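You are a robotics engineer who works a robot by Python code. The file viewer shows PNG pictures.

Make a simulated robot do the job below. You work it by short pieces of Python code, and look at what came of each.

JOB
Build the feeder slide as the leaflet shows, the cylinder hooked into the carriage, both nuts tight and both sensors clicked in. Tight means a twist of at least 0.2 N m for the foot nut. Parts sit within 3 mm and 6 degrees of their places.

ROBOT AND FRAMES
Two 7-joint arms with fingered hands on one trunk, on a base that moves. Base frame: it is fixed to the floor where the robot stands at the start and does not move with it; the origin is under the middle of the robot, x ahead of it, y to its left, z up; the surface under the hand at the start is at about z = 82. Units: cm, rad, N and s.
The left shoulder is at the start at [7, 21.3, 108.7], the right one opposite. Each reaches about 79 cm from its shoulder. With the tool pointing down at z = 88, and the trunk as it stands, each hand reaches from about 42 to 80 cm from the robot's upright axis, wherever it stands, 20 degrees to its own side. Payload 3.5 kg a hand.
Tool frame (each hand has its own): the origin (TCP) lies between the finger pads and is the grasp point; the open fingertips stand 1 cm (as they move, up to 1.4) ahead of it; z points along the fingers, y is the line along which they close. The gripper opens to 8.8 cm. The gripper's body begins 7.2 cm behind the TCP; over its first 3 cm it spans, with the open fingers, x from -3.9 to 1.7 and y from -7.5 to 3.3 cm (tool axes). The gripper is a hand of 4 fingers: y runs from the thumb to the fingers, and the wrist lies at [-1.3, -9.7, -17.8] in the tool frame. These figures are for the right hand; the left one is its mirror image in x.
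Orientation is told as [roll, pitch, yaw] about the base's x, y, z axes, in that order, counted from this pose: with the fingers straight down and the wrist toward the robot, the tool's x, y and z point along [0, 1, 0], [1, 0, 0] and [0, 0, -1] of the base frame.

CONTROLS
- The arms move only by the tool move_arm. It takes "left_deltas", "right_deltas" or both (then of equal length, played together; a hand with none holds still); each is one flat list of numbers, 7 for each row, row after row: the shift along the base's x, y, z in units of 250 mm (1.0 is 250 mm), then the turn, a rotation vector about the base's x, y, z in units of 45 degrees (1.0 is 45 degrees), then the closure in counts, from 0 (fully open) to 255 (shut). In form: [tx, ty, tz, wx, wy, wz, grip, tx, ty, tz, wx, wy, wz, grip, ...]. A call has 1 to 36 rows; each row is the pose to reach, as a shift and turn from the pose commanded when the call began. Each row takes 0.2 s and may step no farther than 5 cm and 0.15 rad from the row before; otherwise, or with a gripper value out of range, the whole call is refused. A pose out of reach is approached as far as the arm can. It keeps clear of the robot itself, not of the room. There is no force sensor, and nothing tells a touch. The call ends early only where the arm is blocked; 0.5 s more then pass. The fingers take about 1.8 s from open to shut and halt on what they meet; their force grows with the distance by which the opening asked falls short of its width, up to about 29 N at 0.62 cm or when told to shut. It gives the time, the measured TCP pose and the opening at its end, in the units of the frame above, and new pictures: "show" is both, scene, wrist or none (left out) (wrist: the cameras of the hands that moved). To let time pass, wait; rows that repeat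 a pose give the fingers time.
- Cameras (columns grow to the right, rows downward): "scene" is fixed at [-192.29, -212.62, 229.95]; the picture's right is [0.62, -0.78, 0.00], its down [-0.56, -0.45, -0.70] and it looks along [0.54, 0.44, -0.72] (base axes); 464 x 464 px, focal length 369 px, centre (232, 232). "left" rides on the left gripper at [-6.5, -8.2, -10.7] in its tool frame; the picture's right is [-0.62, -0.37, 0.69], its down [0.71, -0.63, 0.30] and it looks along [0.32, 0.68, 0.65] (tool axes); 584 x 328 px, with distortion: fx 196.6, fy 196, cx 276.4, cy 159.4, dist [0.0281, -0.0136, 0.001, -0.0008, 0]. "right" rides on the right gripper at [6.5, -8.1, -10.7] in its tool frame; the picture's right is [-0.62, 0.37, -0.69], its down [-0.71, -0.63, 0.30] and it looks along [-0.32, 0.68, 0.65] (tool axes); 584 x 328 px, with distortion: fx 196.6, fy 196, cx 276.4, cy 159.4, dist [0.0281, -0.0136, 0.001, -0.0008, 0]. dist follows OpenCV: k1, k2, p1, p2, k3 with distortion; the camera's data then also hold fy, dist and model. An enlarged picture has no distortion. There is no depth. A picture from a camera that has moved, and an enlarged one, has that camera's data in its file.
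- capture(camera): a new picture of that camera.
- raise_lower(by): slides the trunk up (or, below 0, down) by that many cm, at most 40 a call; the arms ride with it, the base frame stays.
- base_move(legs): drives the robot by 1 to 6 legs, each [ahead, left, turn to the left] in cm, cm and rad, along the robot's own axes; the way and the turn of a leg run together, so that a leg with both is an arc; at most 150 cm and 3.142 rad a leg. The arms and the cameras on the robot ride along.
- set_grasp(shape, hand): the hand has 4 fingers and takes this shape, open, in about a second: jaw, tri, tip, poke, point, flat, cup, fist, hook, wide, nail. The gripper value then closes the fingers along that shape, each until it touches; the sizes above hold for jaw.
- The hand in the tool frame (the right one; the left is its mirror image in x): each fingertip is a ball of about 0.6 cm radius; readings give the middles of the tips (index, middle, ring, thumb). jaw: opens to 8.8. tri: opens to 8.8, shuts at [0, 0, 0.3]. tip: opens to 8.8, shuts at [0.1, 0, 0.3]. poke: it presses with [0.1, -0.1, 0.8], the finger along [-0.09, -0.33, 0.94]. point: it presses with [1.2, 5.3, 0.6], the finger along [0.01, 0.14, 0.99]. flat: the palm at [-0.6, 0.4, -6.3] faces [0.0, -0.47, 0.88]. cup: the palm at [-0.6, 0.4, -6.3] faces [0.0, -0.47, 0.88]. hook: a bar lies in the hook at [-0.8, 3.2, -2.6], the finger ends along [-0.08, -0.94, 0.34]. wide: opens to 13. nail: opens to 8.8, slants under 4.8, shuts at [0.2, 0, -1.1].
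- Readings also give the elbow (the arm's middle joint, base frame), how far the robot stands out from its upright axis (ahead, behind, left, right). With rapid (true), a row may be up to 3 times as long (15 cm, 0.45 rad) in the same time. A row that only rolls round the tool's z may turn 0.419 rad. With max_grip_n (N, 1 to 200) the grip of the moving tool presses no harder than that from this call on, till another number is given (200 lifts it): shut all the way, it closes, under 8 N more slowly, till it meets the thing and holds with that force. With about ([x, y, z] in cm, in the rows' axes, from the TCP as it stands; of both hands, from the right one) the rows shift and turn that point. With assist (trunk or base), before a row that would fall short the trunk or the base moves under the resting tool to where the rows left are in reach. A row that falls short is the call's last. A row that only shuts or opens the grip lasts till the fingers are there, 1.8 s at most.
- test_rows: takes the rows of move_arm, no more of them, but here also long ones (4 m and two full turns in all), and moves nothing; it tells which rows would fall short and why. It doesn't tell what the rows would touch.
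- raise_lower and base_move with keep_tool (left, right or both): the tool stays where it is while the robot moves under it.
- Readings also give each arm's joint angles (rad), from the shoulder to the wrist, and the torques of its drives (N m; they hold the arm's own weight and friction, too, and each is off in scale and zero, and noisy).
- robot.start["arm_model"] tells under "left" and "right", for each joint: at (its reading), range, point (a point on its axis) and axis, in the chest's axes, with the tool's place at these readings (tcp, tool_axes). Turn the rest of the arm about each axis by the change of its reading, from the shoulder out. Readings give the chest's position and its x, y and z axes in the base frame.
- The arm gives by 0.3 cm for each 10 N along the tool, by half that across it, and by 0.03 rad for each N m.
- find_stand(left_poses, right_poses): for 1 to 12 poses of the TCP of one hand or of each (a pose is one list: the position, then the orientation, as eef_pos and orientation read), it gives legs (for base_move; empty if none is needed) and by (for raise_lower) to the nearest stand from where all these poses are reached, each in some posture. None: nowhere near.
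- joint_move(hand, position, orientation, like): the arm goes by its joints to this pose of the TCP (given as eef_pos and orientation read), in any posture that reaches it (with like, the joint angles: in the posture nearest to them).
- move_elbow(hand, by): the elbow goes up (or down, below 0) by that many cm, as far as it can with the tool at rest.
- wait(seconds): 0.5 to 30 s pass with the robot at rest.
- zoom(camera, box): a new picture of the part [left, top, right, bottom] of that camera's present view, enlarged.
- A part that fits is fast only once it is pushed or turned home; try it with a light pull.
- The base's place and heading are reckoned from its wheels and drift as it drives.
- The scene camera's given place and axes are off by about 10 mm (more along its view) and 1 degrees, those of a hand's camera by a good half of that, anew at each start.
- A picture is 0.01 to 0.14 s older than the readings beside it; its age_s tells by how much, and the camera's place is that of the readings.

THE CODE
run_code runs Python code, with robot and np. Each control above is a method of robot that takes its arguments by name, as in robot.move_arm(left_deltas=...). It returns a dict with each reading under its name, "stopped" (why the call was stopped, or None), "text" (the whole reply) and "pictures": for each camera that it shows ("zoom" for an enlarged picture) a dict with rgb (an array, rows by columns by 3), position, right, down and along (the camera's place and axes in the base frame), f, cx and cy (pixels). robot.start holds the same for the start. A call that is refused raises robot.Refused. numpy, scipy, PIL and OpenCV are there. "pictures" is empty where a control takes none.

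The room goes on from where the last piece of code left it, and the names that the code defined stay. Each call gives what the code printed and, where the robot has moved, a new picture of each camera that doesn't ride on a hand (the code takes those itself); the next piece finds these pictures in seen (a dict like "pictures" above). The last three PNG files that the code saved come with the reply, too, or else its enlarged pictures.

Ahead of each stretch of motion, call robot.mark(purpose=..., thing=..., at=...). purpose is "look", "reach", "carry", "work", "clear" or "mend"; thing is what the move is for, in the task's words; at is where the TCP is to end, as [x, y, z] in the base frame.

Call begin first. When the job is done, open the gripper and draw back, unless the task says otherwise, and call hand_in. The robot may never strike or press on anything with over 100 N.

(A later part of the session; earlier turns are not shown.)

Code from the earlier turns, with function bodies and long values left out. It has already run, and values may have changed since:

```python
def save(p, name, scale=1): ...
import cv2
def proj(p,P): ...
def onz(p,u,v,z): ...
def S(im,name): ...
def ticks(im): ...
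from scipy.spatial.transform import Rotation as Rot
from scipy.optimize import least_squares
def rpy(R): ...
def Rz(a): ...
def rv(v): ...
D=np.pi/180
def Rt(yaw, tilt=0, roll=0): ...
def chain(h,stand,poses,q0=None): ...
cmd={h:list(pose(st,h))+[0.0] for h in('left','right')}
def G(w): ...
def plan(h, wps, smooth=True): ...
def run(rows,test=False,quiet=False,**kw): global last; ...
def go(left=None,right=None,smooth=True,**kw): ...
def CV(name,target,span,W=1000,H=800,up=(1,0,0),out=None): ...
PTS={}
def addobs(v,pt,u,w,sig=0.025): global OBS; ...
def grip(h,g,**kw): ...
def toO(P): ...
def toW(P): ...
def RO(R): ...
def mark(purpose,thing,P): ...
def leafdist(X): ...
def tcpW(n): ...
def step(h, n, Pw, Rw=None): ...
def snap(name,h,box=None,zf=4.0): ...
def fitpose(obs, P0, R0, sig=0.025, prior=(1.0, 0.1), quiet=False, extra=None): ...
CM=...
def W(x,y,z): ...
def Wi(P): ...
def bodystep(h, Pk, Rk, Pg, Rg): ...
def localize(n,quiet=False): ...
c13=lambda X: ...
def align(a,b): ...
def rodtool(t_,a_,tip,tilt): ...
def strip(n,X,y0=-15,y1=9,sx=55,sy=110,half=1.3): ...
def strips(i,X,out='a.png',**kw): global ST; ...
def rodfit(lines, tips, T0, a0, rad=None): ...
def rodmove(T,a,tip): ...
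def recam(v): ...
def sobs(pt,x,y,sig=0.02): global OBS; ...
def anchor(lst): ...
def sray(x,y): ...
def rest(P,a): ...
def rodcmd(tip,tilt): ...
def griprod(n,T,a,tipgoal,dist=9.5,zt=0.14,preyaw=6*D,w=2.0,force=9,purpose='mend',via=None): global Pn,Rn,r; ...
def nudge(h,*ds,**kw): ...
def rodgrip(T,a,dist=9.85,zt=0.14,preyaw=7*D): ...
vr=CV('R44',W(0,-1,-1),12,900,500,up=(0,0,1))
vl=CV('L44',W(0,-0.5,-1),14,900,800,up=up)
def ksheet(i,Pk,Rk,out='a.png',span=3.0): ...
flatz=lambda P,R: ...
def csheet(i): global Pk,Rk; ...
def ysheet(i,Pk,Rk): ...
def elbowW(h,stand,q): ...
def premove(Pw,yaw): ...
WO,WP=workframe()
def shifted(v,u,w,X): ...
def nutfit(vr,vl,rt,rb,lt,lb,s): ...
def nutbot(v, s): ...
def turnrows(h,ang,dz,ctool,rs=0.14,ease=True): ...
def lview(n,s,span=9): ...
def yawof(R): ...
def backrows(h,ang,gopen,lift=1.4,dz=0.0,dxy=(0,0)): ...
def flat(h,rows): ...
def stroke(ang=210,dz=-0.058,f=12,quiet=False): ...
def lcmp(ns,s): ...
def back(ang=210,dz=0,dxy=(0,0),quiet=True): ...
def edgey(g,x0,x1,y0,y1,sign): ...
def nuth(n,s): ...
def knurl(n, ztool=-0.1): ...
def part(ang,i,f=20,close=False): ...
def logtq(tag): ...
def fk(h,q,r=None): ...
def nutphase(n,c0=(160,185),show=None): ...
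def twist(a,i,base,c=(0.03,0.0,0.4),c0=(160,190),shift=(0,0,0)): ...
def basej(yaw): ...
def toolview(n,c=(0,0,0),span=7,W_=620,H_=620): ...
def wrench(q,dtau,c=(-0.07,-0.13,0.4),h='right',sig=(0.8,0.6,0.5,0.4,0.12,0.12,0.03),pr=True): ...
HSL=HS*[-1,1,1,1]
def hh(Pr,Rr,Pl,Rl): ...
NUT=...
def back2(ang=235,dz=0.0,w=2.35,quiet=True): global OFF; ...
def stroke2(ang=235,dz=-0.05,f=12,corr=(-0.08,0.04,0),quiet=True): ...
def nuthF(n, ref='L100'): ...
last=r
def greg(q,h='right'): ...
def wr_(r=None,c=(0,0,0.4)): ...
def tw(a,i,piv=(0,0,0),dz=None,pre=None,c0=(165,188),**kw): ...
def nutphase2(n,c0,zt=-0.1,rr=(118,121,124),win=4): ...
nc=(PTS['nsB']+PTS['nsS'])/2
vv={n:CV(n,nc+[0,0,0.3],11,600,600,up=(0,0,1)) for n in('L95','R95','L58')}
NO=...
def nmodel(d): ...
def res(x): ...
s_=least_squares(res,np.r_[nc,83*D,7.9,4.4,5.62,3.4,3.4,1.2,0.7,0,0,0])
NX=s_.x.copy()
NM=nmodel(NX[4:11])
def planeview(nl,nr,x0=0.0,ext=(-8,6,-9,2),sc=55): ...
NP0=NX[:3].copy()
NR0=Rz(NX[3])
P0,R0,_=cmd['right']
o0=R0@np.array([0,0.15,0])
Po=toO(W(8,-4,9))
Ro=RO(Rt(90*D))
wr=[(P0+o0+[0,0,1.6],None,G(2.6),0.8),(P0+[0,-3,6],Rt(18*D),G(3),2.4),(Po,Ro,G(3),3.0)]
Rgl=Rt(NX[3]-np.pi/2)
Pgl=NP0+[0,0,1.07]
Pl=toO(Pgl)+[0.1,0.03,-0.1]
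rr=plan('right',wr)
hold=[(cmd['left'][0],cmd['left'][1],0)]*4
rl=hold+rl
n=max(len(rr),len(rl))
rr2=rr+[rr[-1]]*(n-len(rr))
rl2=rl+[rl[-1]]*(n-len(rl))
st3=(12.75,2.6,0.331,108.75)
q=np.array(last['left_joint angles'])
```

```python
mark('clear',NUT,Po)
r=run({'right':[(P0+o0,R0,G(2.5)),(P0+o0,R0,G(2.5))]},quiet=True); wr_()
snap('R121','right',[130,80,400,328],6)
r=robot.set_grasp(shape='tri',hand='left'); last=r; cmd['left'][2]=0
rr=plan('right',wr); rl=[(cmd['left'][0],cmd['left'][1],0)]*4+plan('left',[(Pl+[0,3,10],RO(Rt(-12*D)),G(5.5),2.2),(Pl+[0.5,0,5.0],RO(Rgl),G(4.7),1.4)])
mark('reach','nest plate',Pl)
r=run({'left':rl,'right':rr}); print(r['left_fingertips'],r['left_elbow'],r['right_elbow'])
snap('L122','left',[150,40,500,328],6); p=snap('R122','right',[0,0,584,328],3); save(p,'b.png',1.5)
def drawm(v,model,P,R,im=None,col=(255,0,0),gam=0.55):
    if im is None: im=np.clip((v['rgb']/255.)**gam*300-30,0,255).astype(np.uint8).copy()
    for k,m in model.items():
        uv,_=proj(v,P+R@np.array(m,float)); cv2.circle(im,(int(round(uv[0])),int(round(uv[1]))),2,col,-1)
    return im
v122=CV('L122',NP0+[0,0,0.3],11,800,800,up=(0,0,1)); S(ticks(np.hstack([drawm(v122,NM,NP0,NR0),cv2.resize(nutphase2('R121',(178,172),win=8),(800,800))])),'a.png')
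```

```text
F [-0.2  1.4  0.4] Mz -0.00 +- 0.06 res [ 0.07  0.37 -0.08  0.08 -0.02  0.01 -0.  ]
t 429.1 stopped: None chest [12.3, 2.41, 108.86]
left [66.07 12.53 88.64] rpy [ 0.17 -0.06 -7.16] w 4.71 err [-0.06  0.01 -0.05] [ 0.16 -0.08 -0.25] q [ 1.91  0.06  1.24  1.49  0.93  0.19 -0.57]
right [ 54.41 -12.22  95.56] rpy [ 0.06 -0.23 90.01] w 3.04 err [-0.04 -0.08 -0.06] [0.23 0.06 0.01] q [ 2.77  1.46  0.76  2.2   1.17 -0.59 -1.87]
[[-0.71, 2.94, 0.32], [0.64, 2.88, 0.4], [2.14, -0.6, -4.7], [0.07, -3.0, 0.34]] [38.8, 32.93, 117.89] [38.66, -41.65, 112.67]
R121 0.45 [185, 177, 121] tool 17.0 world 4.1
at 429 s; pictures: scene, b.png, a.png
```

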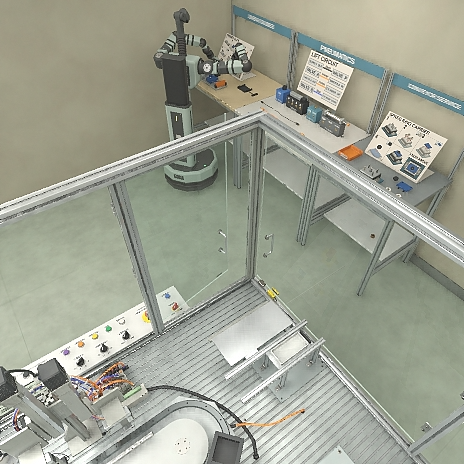

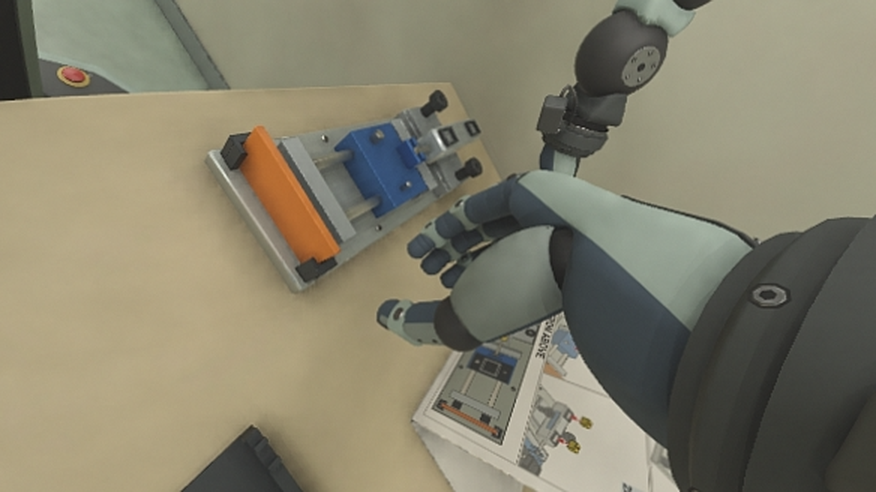

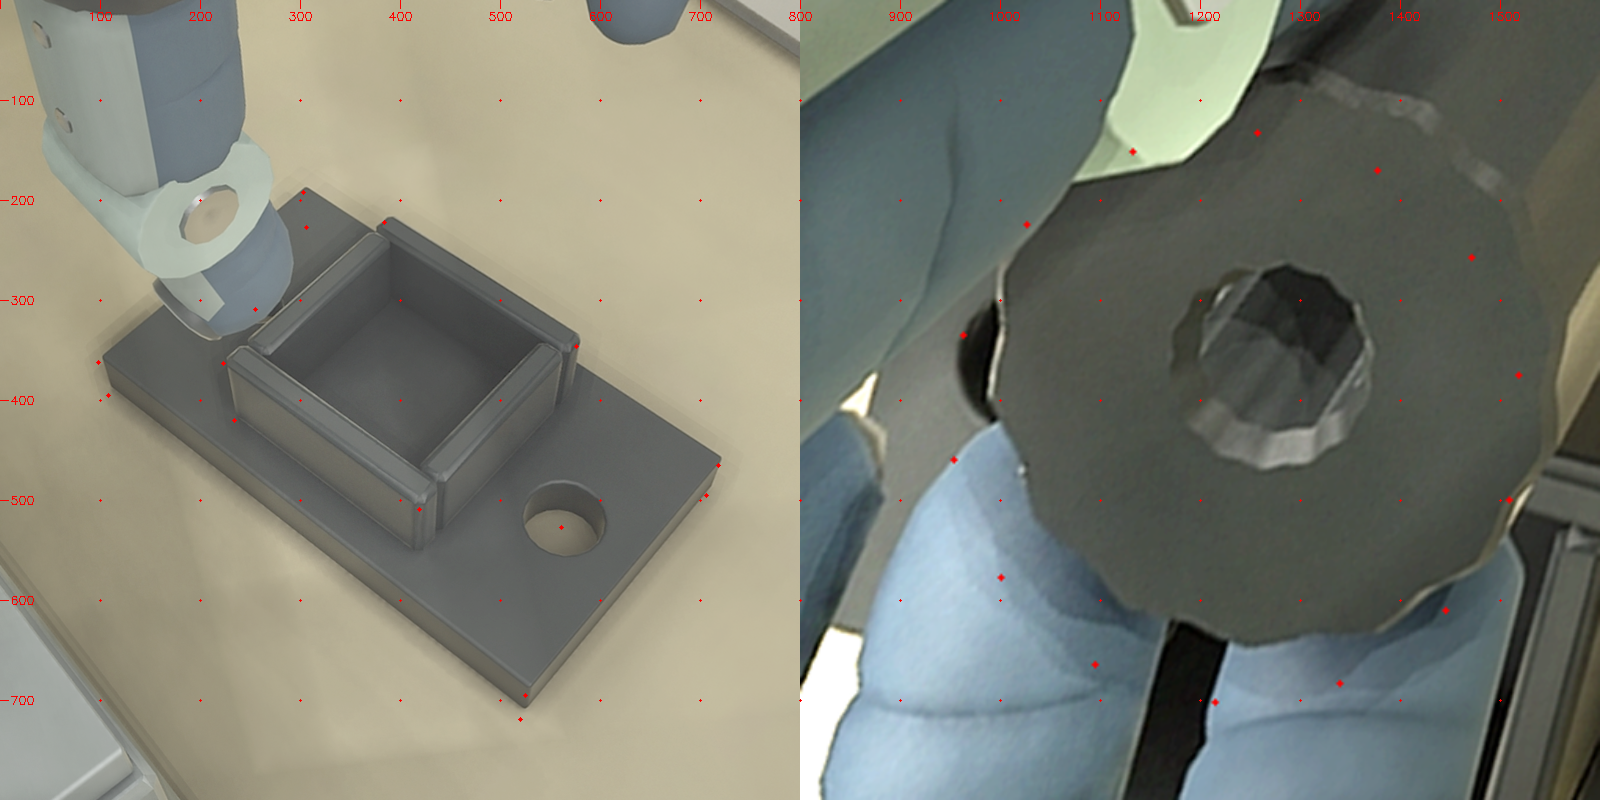

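```python
nutphase2('R121',(200,156),win=5)
vv['L122']=v122
NO2=NO+[('L122','A',306,187),('L122','B',103,356),('L122','Bb',109,390),('L122','C',529,686),('L122','Cb',524,709),('L122','D',722,458),('L122','G',565,518)]
def res(x):
    m=nmodel(x[4:11]); out=[]
    for n,k,u,w in NO2:
        X=x[:3]+Rz(x[3])@np.array(m[k])+(x[11:14] if n=='L58' else x[14:17] if n=='L122' else 0); uv,z=proj(vv[n],X); out+=list((uv-[u,w])*z/vv[n]['f']/(0.06 if k[0]=='p' else 0.012 if n=='L122' else 0.02))
    return np.array(out+list(x[11:17]/0.1))
s_=least_squares(res,np.r_[NX,0,0,0]); print(s_.cost,s_.x[:3],s_.x[3]/D,s_.x[4:]); NX=s_.x[:14].copy(); NM=nmodel(NX[4:11])
NPv=s_.x[:3]+s_.x[14:17]; Rgl=Rt(NX[3]-np.pi/2); Pgl=NPv+[0,0,1.08]
Pn,Rn=step('left','L122',Pgl,Rgl); print(Pn,cmd['left'][0])
mark('reach','nest plate',Pn)
r=go(left=[(Pn+[0.1,0,2.0],Rn,G(4.5),1.4),(Pn,None,G(4.3),0.7)]); print(r['left_fingertips'],r['left_joint torques'])
snap('L123','left',[150,60,480,328],6)
v123=CV('L123',NPv+[0,0,0.3],11,800,800,up=(0,0,1)); S(ticks(drawm(v123,NM,NPv,Rz(NX[3]))),'a.png')
```

```text
R121 0.7 [199, 155, 121] tool 19.0 world 2.1
35.128153818074594 [65.96 12.51 82.71] 83.16075412686423 [ 7.69  4.31  5.58  3.34  3.21  1.36  0.82 -0.01  0.03  0.04  0.11  0.02  0.02]
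[65.71 12.42 84.  ] [66.13 12.52 88.69]
t 430.6 stopped: None chest [12.31, 2.39, 108.86]
left [65.54 12.53 83.86] rpy [ 0.17  0.11 -6.65] w 4.31 err [-0.17  0.11 -0.14] [ 0.29  0.16 -0.07] q [ 1.83  0.04  1.17  1.49  0.86  0.27 -0.56]
[[-0.76, 2.73, 0.37], [0.7, 2.81, 0.42], [2.14, -0.6, -4.7], [-0.02, -2.87, 0.33]] [15.81, 1.23, 6.11, -2.23, -0.62, 0.46, 0.27]
at 431 s; pictures: scene, a.png
```

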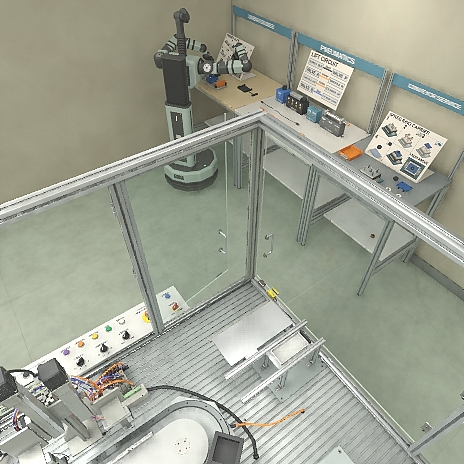

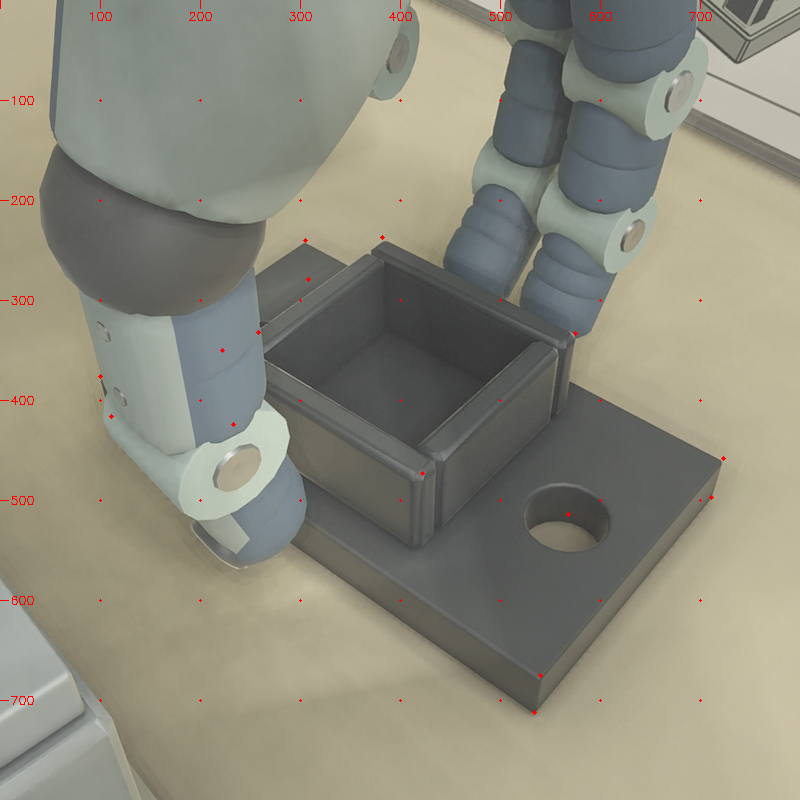

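```python
r=grip('left',255,max_grip_n=10); print(r['left_gripper_width'])
snap('L124','left',[150,60,480,328],6); snap('R124','right',[190,50,330,170],6)
v124=CV('L124',NPv+[0,0,0.3],11,750,750,up=(0,0,1)); cc=W(0,9.76,0.3)
vc=CV('R124',cc,12,850,750,up=(0,0,1)); CP=W(0,10.73,0.02); CR=Rz(WP+np.pi/2)
S(ticks(np.hstack([drawm(v124,NM,NPv,Rz(NX[3])),drawm(vc,CM,CP,CR,gam=0.8)])),'a.png')
print([Wi(CP+CR@np.array(CM[k])) for k in('pinB','pinS')])
```

```text
t 431.7 stopped: None chest [12.31, 2.39, 108.86]
left [65.54 12.53 83.88] rpy [ 0.11  0.11 -6.65] w 2.89 err [-0.17  0.11 -0.12] [ 0.24  0.16 -0.07] q [ 1.83  0.04  1.17  1.49  0.86  0.27 -0.56]
[[-0.73, 1.96, 0.31], [0.74, 1.87, 0.26], [2.14, -0.6, -4.7], [-0.07, -2.3, 0.34]]
2.89
[array([-2.81,  9.76,  1.19]), array([2.81, 9.76, 1.19])]
at 432 s; pictures: scene, a.png
```

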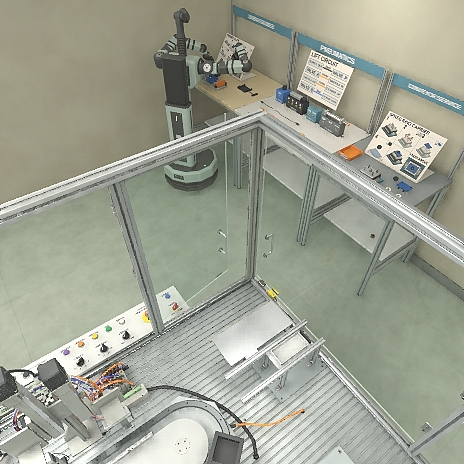

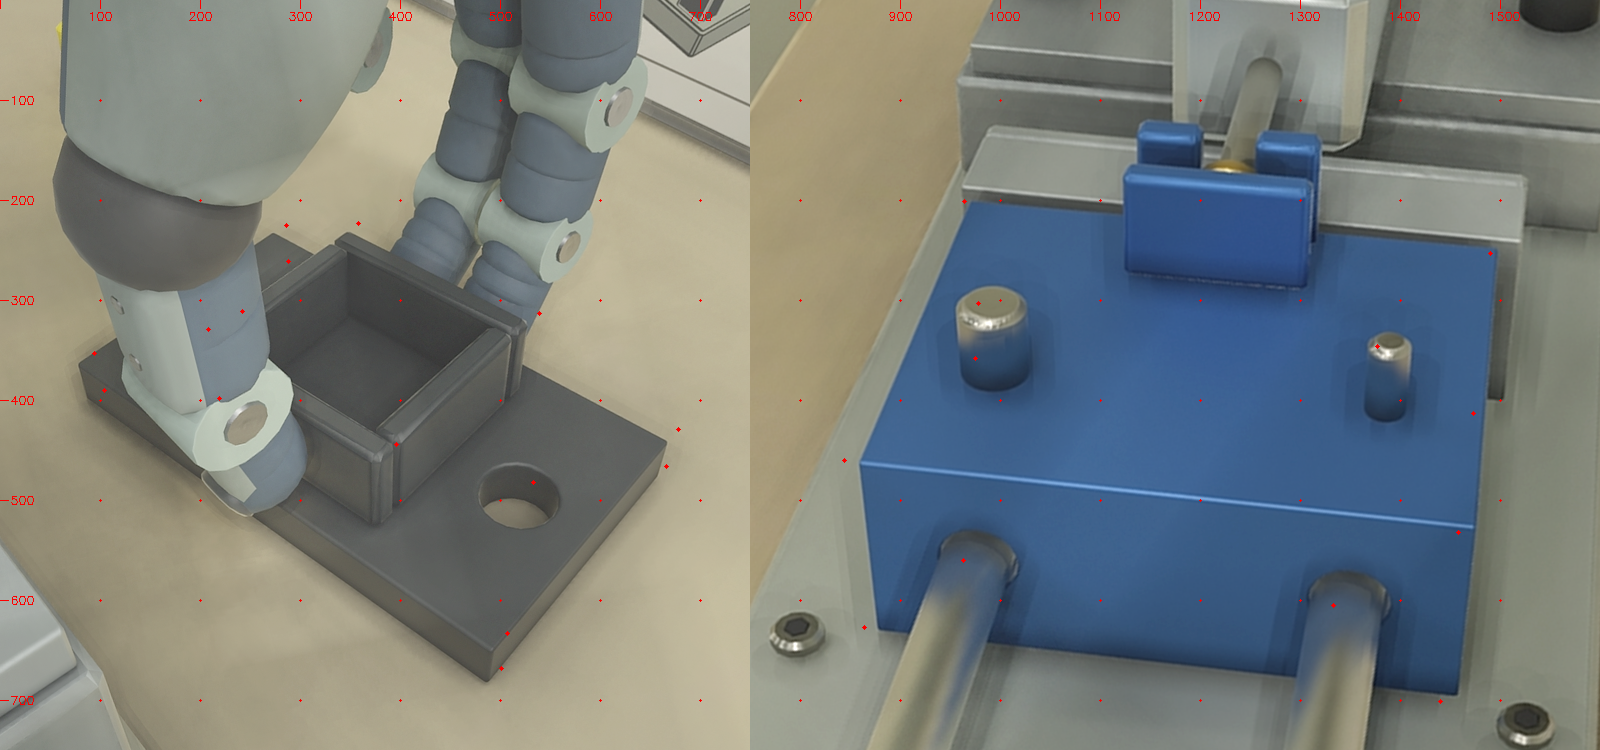

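```python
addobs(vc,'scrD',47,625,0.02); addobs(vc,'scrC',776,718,0.02); localize('R124')
vc=CV('R124',cc,12,850,750,up=(0,0,1)) if False else recam(vc)
for nm,(u,w),z in(('c2',(111,462),0.02),('c1',(724,526),0.02),('farL',(221,201),0.02),('farR',(748,251),0.02),('pinB',(242,301),1.19),('pinS',(640,342),1.19),('pinBb',(245,365),0.02),('pinSb',(635,405),0.02),('forkL',(376,272),0.02),('forkR',(556,289),0.02)):
    print(nm,Wi(onz(vc,u,w,WO[2]+z)).round(2))
fl=onz(vc,376,272,WO[2]+0.02)
for h in(1.6,1.8,2.0,2.2): print(h,proj(vc,fl+[0,0,h])[0].round(0))
```

```text
R124 res [0.01 0.  ] [-0.16 -0.02  0.02]
c2 [-4.11  7.4   0.02]
c1 [4.22 7.56 0.02]
farL [-4.25 13.97  0.02]
farR [ 4.12 14.04  0.02]
pinB [-2.81  9.8   1.19]
pinS [2.81 9.83 1.19]
pinBb [-2.83  9.85  0.02]
pinSb [2.8  9.91 0.02]
forkL [-1.43 12.47  0.02]
forkR [ 1.33 12.51  0.02]
1.6 [374. 183.]
1.8 [374. 172.]
2.0 [374. 160.]
2.2 [374. 149.]
at 432 s; pictures: none, as the robot has not moved
```

```python
pB_=onz(vc,242,301,WO[2]+1.19); pS_=onz(vc,640,342,WO[2]+1.19); pc=(pB_+pS_)/2; pyaw=np.arctan2(*(pS_-pB_)[1::-1]); print(pyaw/D)
ob=[(v124,u,w,NM[k]) for k,u,w in(('A',273,233),('B',79,364),('C',490,648),('Cb',487,682),('D',668,441),('G',520,495),('Bb',87,402))]
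NPk,NRk=fitpose(ob,NPv,Rz(NX[3]),sig=0.015,extra=lambda P,R:[(P[2]-NPv[2])/0.05])
P,R=tcpW('L124'); NT=R.T@(NPk-P); NRT=R.T@NRk; print(NT,NRT.round(3))
Pg=pc+[0,0,0.7+0.82]; Rg=Rz(WP+0.15*D)
Pn,Rn=bodystep('left',NPk,NRk,Pg,Rg); print(Pn,rpy(Rn)/D)
P0,R0,_=cmd['left']
wl=[(P0+[0.2,0,2.4],None,None,0.9),(P0+[0.3,-1,8.0],RO(Rt(-16*D)),None,2.0),(Pn+[4,1,5],RO(Rt(-80*D)),None,2.0),(Pn+[0,0,1.5],Rn,None,1.6),(Pn,None,None,0.8)]
rl=plan('left',wl); print(len(rl),min(hh(*cmd['right'][:2],p,R_) for p,R_,g in rl),'wall',max(Wi(toW(p+R_@[1.3,-9.7,-17.8]))[1] for p,R_,g in rl))
t=run({'left':rl},test=True)
for q_,e_ in chain('left',st3,[(toW(p),R_) for p,R_,g in rl[::4]]+[(toW(Pn),Rn)],q0=np.array(last['left_joint angles'])): print(elbowW('left',st3,q_).round(1),round(e_,3),end='; ')
```

```text
-15.749630836531086
fit res [0.01 0.02 0.02 0.02 0.02 0.01 0.02] sd [0.02 0.01 0.02] [0.21 0.27 0.13]
[-0.   -0.27  1.14] [[ 1.    0.    0.01]
 [ 0.   -1.    0.  ]
 [ 0.01 -0.   -1.  ]]
[50.38  3.   90.59] [   0.23   -0.27 -105.6 ]
22 4.4 wall 23.183961623971456
22 rows; every row is in reach
left fingertips at the last pose, as now bent (base frame): [[49.0, 1.4, 90.2], [50.4, 1.0, 90.2], [52.4, 3.1, 95.2], [50.9, 5.3, 90.2]]
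[-18.6  34.8  28.9] 0.001; [-19.6  34.9  31.8] 0.0; [-21.7  36.7  33.5] 0.0; [-22.4  37.1  34.3] 0.0; [-21.4  35.9  34.2] 0.0; [-20.3  35.   33.1] 0.0; [-20.2  35.   33. ] 0.0;
at 432 s; pictures: scene
```

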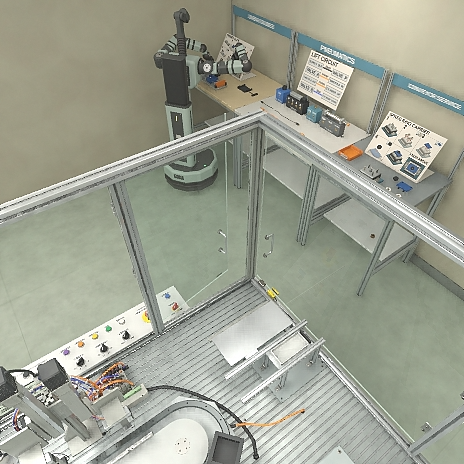

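```python
mark('carry','nest plate',Pn-[0,0,1.3])
r=run({'left':rl}); print(r['left_fingertips'],r['left_gripper_width'],r['left_joint torques'])
def nestlook(i):
    global vr,vl
    snap('R%d'%i,'right',[190,50,330,170],6); snap('L%d'%i,'left',[130,60,480,328],6)
    vr=CV('R%d'%i,cc+[0,0,0.8],12.5,900,800,up=(0,0,1)); vl=CV('L%d'%i,cc+[0,0,0.8],12.5,900,800,up=(0,0,1))
    S(ticks(np.hstack([np.clip((v['rgb']/255.)**0.6*290-25,0,255).astype(np.uint8) for v in(vr,vl)])),'a.png')
nestlook(125)
```

```text
t 436.5 stopped: None chest [12.26, 2.35, 108.7]
left [50.31  3.05 90.52] rpy [   0.23   -0.11 -105.37] w 2.7 err [-0.07  0.05 -0.07] [ 0.15 -0.04  0.23] q [ 1.99  0.08  1.21  1.65  0.53 -0.67 -1.82]
[[-0.64, 1.9, 0.45], [0.63, 1.84, 0.43], [2.1, -0.46, -5.55], [0.1, -2.33, 0.32]] 2.7 [13.7, 2.03, 5.97, -2.5, -0.88, -0.14, 0.35]
at 437 s; pictures: scene, a.png
```

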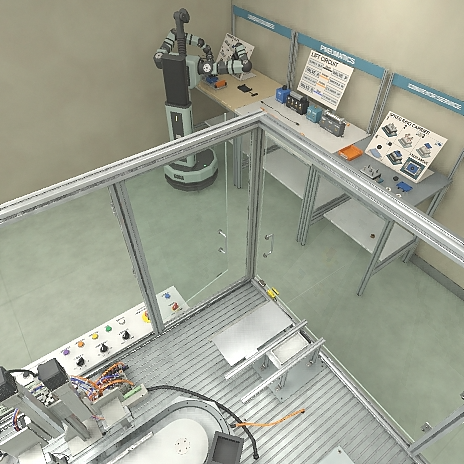

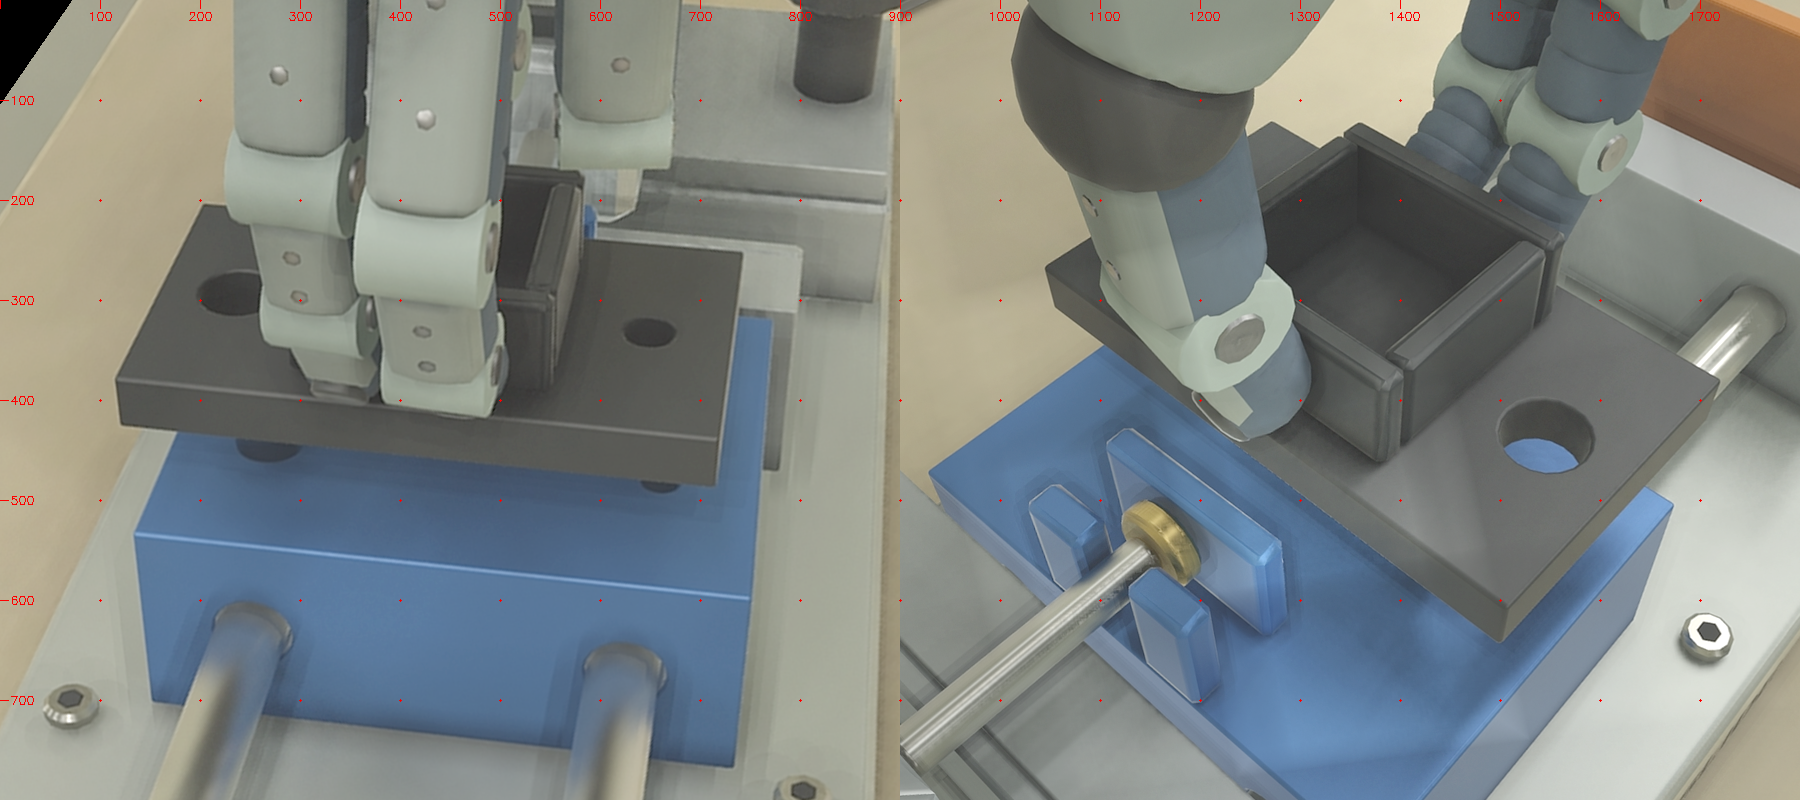

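```python
def camshift(v,x):
    Rn=rv(x[3:]); return dict(v,position=np.array(v['position'])+x[:3],right=Rn@v['right'],down=Rn@v['down'],along=Rn@v['along'])
def relfit(obs,P0,R0,model,camprior=(0.15,0.006),prior=(1.0,0.1),quiet=False):
    # obs: list of (view, [(world point or model key,u,v[,sig])...]); fixed points pin each camera, keys give the body
    def res(x):
        P=P0+x[:3]; R=rv(x[3:6])@R0; out=[]
        for i,(v,L) in enumerate(obs):
            c=x[6+6*i:12+6*i]; v2=camshift(v,c)
            for o in L:
                X=P+R@np.array(model[o[0]],float) if isinstance(o[0],str) else o[0]
                uv,z=proj(v2,X); out+=list((uv-np.array(o[1:3]))*z/v['f']/(o[3] if len(o)>3 else 0.018))
            out+=list(c[:3]/camprior[0])+list(c[3:]/camprior[1])
        return np.array(out+list(x[:3]/prior[0])+list(x[3:6]/prior[1]))
    s=least_squares(res,np.zeros(6+6*len(obs)),x_scale=[1,1,1,.05,.05,.05]*(1+len(obs))); x=s.x; sd=np.sqrt(np.diag(np.linalg.inv(s.jac.T@s.jac)))
    if not quiet: print('cost',round(s.cost,1),'n',len(s.fun),'max',np.abs(s.fun).max().round(1),'sd',sd[:3].round(3),(sd[3:6]/D).round(2),'cams',[(x[6+6*i:9+6*i].round(2),(x[9+6*i:12+6*i]/D).round(2)) for i in range(len(obs))])
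    return P0+x[:3],rv(x[3:6])@R0,[camshift(v,x[6+6*i:12+6*i]) for i,(v,L) in enumerate(obs)]
# carriage first: screws fixed, carriage free
obsC=[(vc,[(PTS['scrD'],47,625),(PTS['scrC'],776,718),('c2',111,462),('c1',724,526),('c3',221,201,0.03),('c4',748,251),('pinB',242,301),('pinS',640,342),('b2',128,628),('b1',707,694)]),
      (vr,[(PTS['scrD'],70,699),(PTS['scrC'],803,790),('c2',135,533),('c1',750,599),('b2',152,701),('b1',734,768),('c4',773,319)]),
      (vl,[(PTS['scrD'],808,632),('c4',28,472),('c2',774,506),('b2',734,620)])]
print({k:Wi(CP+CR@np.array(m)).round(2) for k,m in CM.items() if k[0] in 'cb' and len(k)==2})
```

```text
{'c1': array([-4.18,  7.45,  0.02]), 'c2': array([4.18, 7.45, 0.02]), 'c3': array([ 4.18, 14.01,  0.02]), 'c4': array([-4.18, 14.01,  0.02]), 'b1': array([-4.18,  7.45, -3.14]), 'b2': array([ 4.18,  7.45, -3.14]), 'b4': array([-4.18, 14.01, -3.14]), 'b3': array([ 4.18, 14.01, -3.14])}
at 437 s; pictures: none, as the robot has not moved
```

```python
obsC=[(vc,[(PTS['scrD'],47,625),(PTS['scrC'],776,718),('c1',111,462),('c2',724,526),('c4',221,201,0.03),('c3',748,251),('pinB',242,301),('pinS',640,342),('b1',128,628),('b2',707,694)]),
      (vr,[(PTS['scrD'],70,699),(PTS['scrC'],803,790),('c1',135,533),('c2',750,599),('b1',152,701),('b2',734,768),('c3',773,319)]),
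      (vl,[(PTS['scrD'],808,632),('c3',28,472),('c1',774,506),('b1',734,620)])]
CP2,CR2,cams=relfit(obsC,CP,CR,CM,prior=(0.2,0.005)); print(Wi(CP2),Rot.from_matrix(CR2@CR.T).as_rotvec()/D)
for k,u,w in(('pinB',242,301),('pinS',640,342)): print(k,proj(cams[0],CP2+CR2@np.array(CM[k]))[0]-[u,w])
def C_(k): return CP2+CR2@np.array(CM[k],float)
NG=(C_('pinB')+C_('pinS'))/2; NGR=CR2@Rz(-np.pi/2)
obsN=[(vr,[(PTS['scrD'],70,699),(PTS['scrC'],803,790),(C_('c1'),135,533),(C_('c2'),750,599),(C_('b1'),152,701),(C_('b2'),734,768),(C_('c3'),773,319),('D',116,376),('Db',120,424),('A',718,437),('Ab',715,485),('B',742,253),('C',202,205),('S',650,332)]),
      (vl,[(PTS['scrD'],808,632),(C_('c3'),28,472),(C_('c1'),774,506),(C_('b1'),734,620),('A',372,122),('B',145,267),('Bb',155,305),('C',604,604),('Cb',602,643),('D',820,382),('G',646,436)])]
NPk,NRk,cams=relfit(obsN,Pg,Rg,NM)
print('nest top rel. pin tops (work)',Rz(-WP)@(NPk-NG),'rot',Rz(-WP)@Rot.from_matrix(NRk@NGR.T).as_rotvec()/D)
```

```text
cost 12.8 n 66 max 2.6 sd [0.01 0.02 0.02] [0.17 0.14 0.13] cams [(array([-0.08, -0.05, -0.01]), array([ 0.07, -0.06, -0.13])), (array([-0.13,  0.02,  0.05]), array([-0.05,  0.2 , -0.06])), (array([-0.04, -0.  ,  0.04]), array([ 0.06,  0.07, -0.21]))]
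[-0.   10.76  0.02] [-0.12  0.04  0.73]
pinB [-0.07  2.02]
pinS [ 0.72 -0.25]
cost 40.3 n 68 max 3.2 sd [0.01 0.01 0.01] [0.24 0.14 0.13] cams [(array([-0.23,  0.07, -0.04]), array([ 0.01,  0.05, -0.18])), (array([ 0.03, -0.04,  0.02]), array([ 0.1 ,  0.29, -0.26]))]
nest top rel. pin tops (work) [-0.27 -0.23  1.5 ] rot [ 0.05 -0.31 -0.74]
at 437 s; pictures: none, as the robot has not moved
```

```python
NGR2=Rz(-0.2*D)@NGR
Pn,Rn=bodystep('left',NPk,NRk,NG+[0,0,0.82+0.15],NGR2); P0=cmd['left'][0]
r=run({'left':[(P0+(Pn-P0)*[0.6,0.6,0.2],Rn,255),(P0+(Pn-P0)*[1,1,0.6],Rn,255),(Pn,Rn,255)]}); print(r['left_fingertips'],r['left_joint torques'])
nestlook(126)
```

```text
t 437.3 stopped: None chest [12.27, 2.35, 108.7]
left [50.47  3.18 90.09] rpy [  -0.17   -0.23 -105.14] w 2.7 err [-0.24  0.03  0.03] [ 0.11  0.07 -0.09] q [ 1.97  0.08  1.2   1.63  0.53 -0.67 -1.83]
[[-0.64, 1.9, 0.45], [0.63, 1.84, 0.43], [2.1, -0.46, -5.55], [0.1, -2.33, 0.32]] [14.39, 1.91, 6.37, -2.41, -0.94, -0.03, 0.26]
at 437 s; pictures: scene, a.png
```

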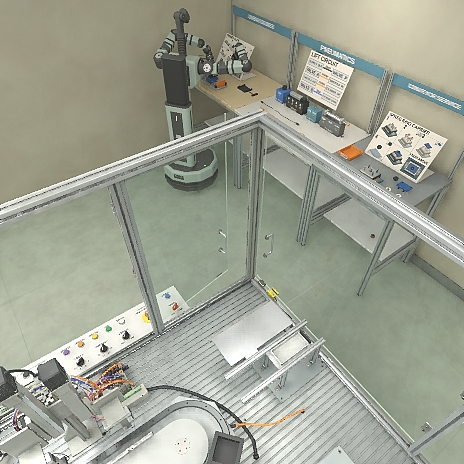

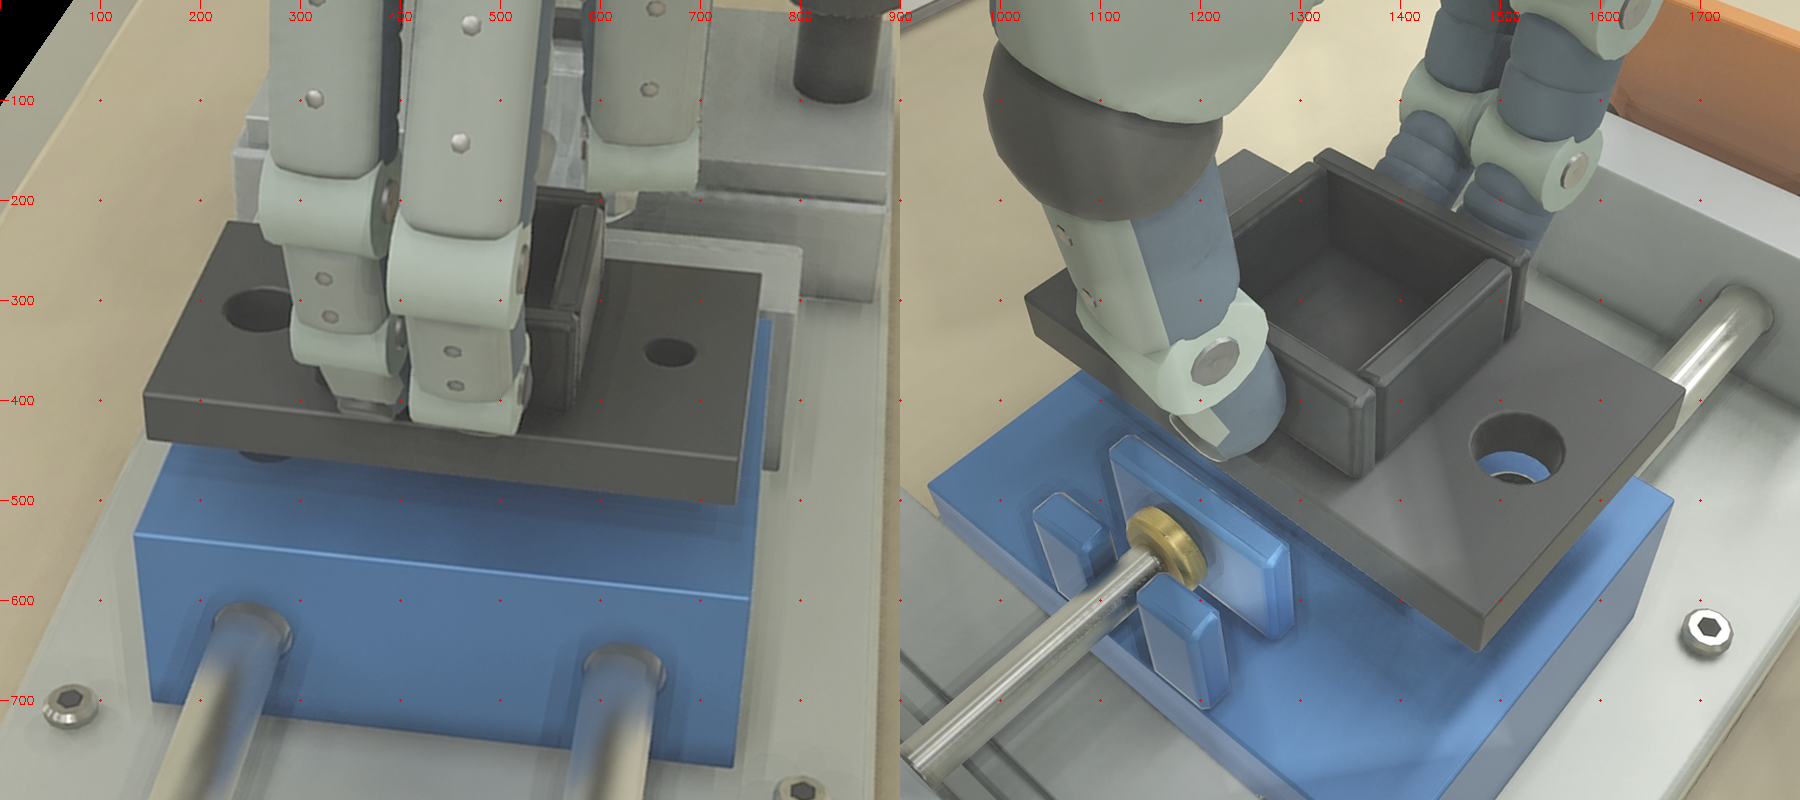

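```python
FR=[(PTS['scrD'],70,699),(PTS['scrC'],803,790),(C_('c1'),135,533),(C_('c2'),750,599),(C_('b1'),152,701),(C_('b2'),734,768),(C_('c3'),773,319)]
obsN=[(vr,FR+[('D',143,393),('Db',146,439),('A',738,458),('Ab',735,506),('B',762,273),('C',227,221),('S',671,352)]),
      (vl,[(PTS['scrD'],809,627),(C_('c3'),27,485),(C_('c1'),774,501),(C_('b1'),735,615),('A',344,149),('B',124,298),('Bb',134,336),('C',580,614),('Cb',579,653),('D',786,387),('G',617,448)])]
NPk,NRk,cams=relfit(obsN,NG+[0,0,1],NGR,NM)
print('nest top rel. pin tops (work)',Rz(-WP)@(NPk-NG),'rot',Rz(-WP)@Rot.from_matrix(NRk@NGR.T).as_rotvec()/D)
im=np.clip((vl['rgb']/255.)**0.6*290-25,0,255).astype(np.uint8).copy(); im=cv2.resize(im[380:530,540:700],(800,750),interpolation=cv2.INTER_CUBIC)
for c_,rad,col in((C_('pinB'),0.40,(255,0,0)),(C_('pinB')-[0,0,0.1],0.5,(255,255,0)),(NPk+NRk@np.array(NM['G'])-[0,0,0.82],0.56,(0,255,0))):
    for t_ in np.linspace(0,2*np.pi,40):
        uv,_=proj(cams[1],c_+rad*np.array([np.cos(t_),np.sin(t_),0])); cv2.circle(im,(int((uv[0]-540+0.5)*5),int((uv[1]-380+0.5)*5)),2,col,-1)
S(im,'b.png')
```

```text
cost 32.9 n 68 max 2.5 sd [0.01 0.01 0.01] [0.24 0.14 0.13] cams [(array([-0.15,  0.1 , -0.  ]), array([-0.07,  0.17, -0.1 ])), (array([-0.03, -0.12,  0.07]), array([ 0.3 ,  0.17, -0.06]))]
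nest top rel. pin tops (work) [ 0.02 -0.05  1.11] rot [-0.2   0.31 -0.77]
at 437 s; pictures: b.png
```

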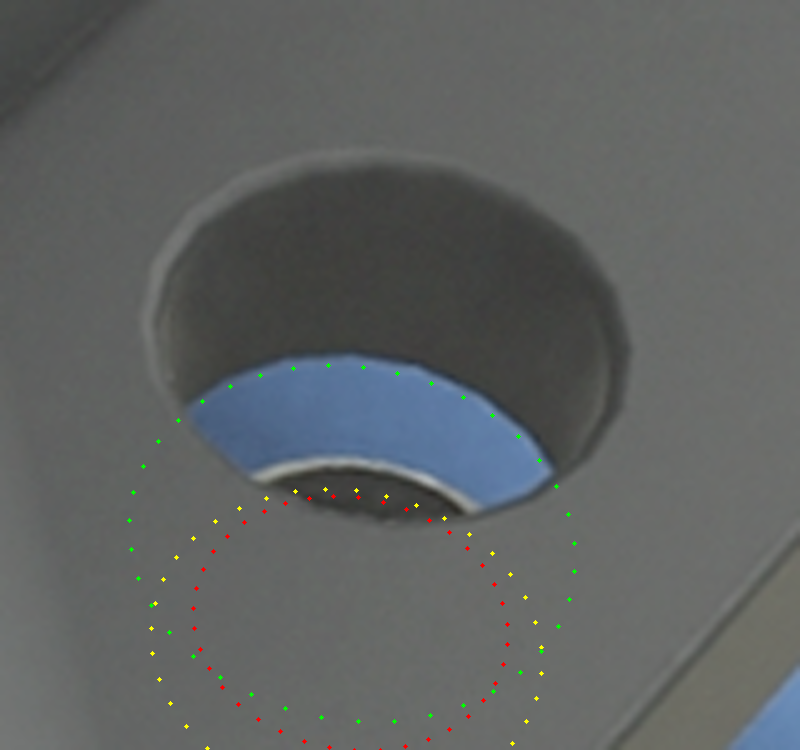

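```python
Pn,Rn=bodystep('left',NPk,NRk,NPk+Rz(WP)@np.array([0,0.02,0]),Rz(0.5*D)@NRk)
r=run({'left':[(Pn+[0,0,-z],Rn,255) for z in(0.08,0.22,0.38,0.55,0.72,0.85)]}); print(r['left_fingertips'],r['left_joint torques'])
nestlook(127)
```

```text
t 438.8 stopped: None chest [12.24, 2.31, 108.7]
left [50.62  3.3  89.26] rpy [  -0.23   -0.17 -104.62] w 2.71 err [-0.09  0.13  0.05] [ 0.18  0.11 -0.07] q [ 1.94  0.08  1.21  1.63  0.56 -0.64 -1.85]
[[-0.64, 1.9, 0.45], [0.63, 1.84, 0.43], [2.1, -0.46, -5.55], [-0.01, -2.18, 0.23]] [14.01, 2.55, 4.25, -1.93, -0.15, 0.05, 0.25]
at 439 s; pictures: scene, a.png
```

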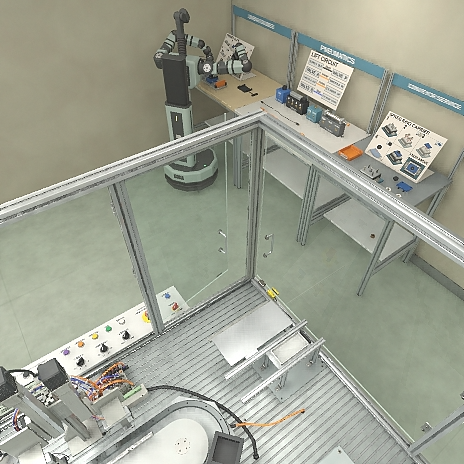

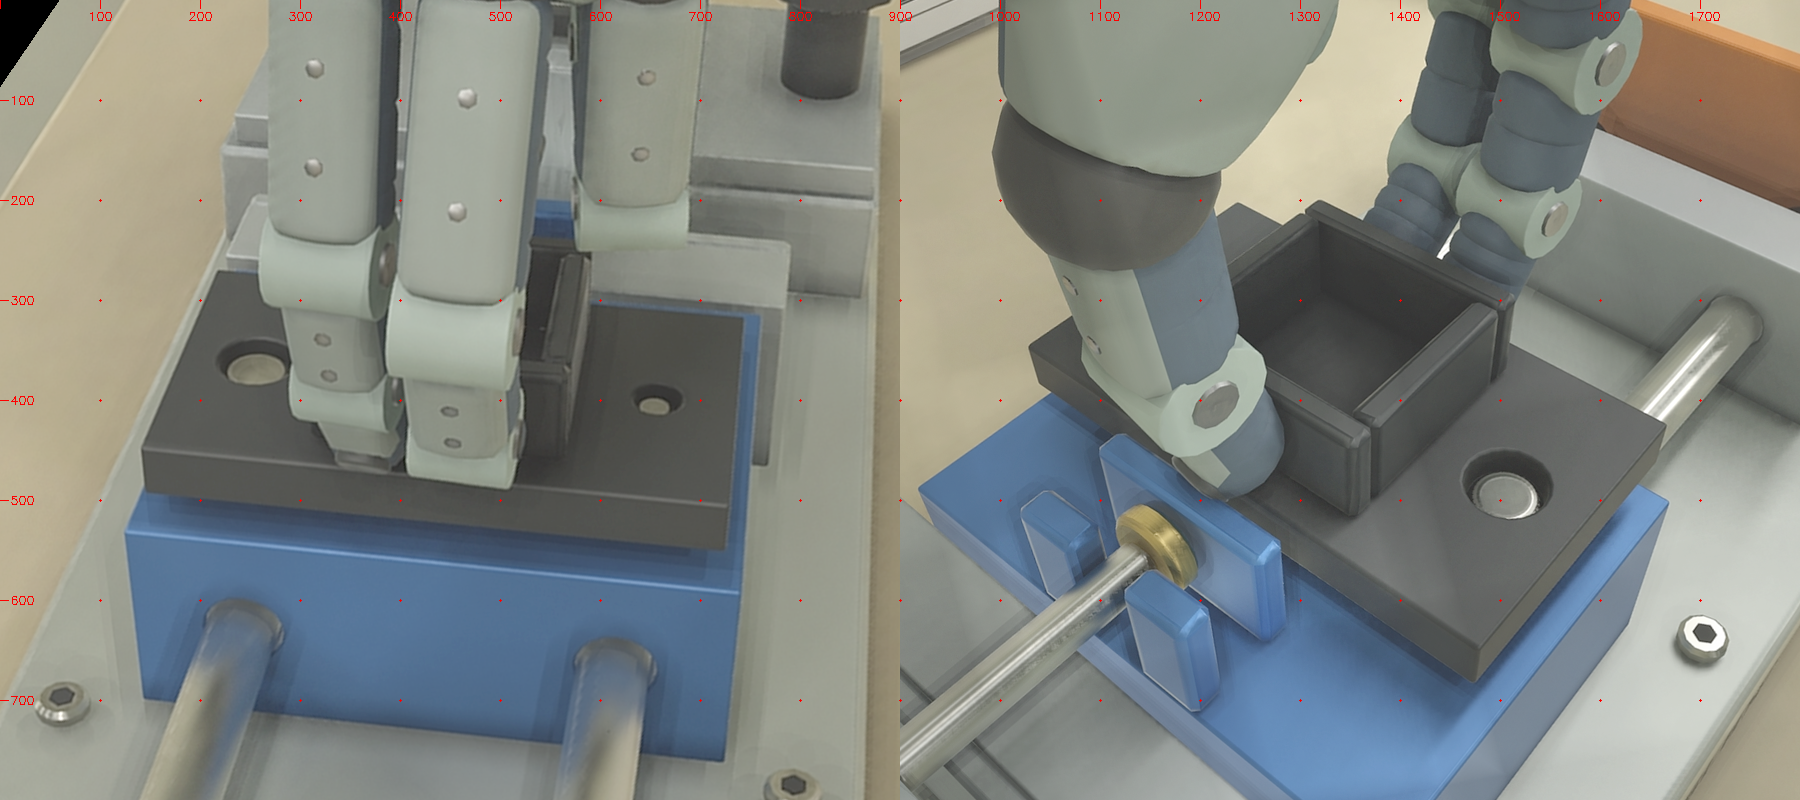

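```python
P0,R0,_=cmd['left']; o=R0@np.array([0,0.18,0])
mark('clear','nest plate',P0+o+[0,0,1.0])
r=run({'left':[(P0+o+[0,0,0.05],R0,G(3.7)),(P0+o+[0,0,0.15],R0,G(3.7)),(P0+o+[0,0,0.4],R0,G(3.8)),(P0+o+[0,0,1.0],R0,G(3.9))]}); print(r['left_fingertips'],r['left_joint torques'])
nestlook(128)
```

```text
t 440.0 stopped: None chest [12.25, 2.35, 108.69]
left [50.51  3.21 90.1 ] rpy [  -0.17   -0.23 -104.62] w 3.96 err [-0.16  0.21 -0.11] [ 0.11  0.07 -0.07] q [ 1.96  0.09  1.23  1.64  0.56 -0.65 -1.84]
[[-0.71, 2.51, 0.45], [0.66, 2.57, 0.42], [2.08, -0.52, -5.43], [0.01, -2.99, 0.28]] [13.89, 2.38, 5.93, -2.63, -0.85, -0.11, 0.3]
at 440 s; pictures: scene, a.png
```

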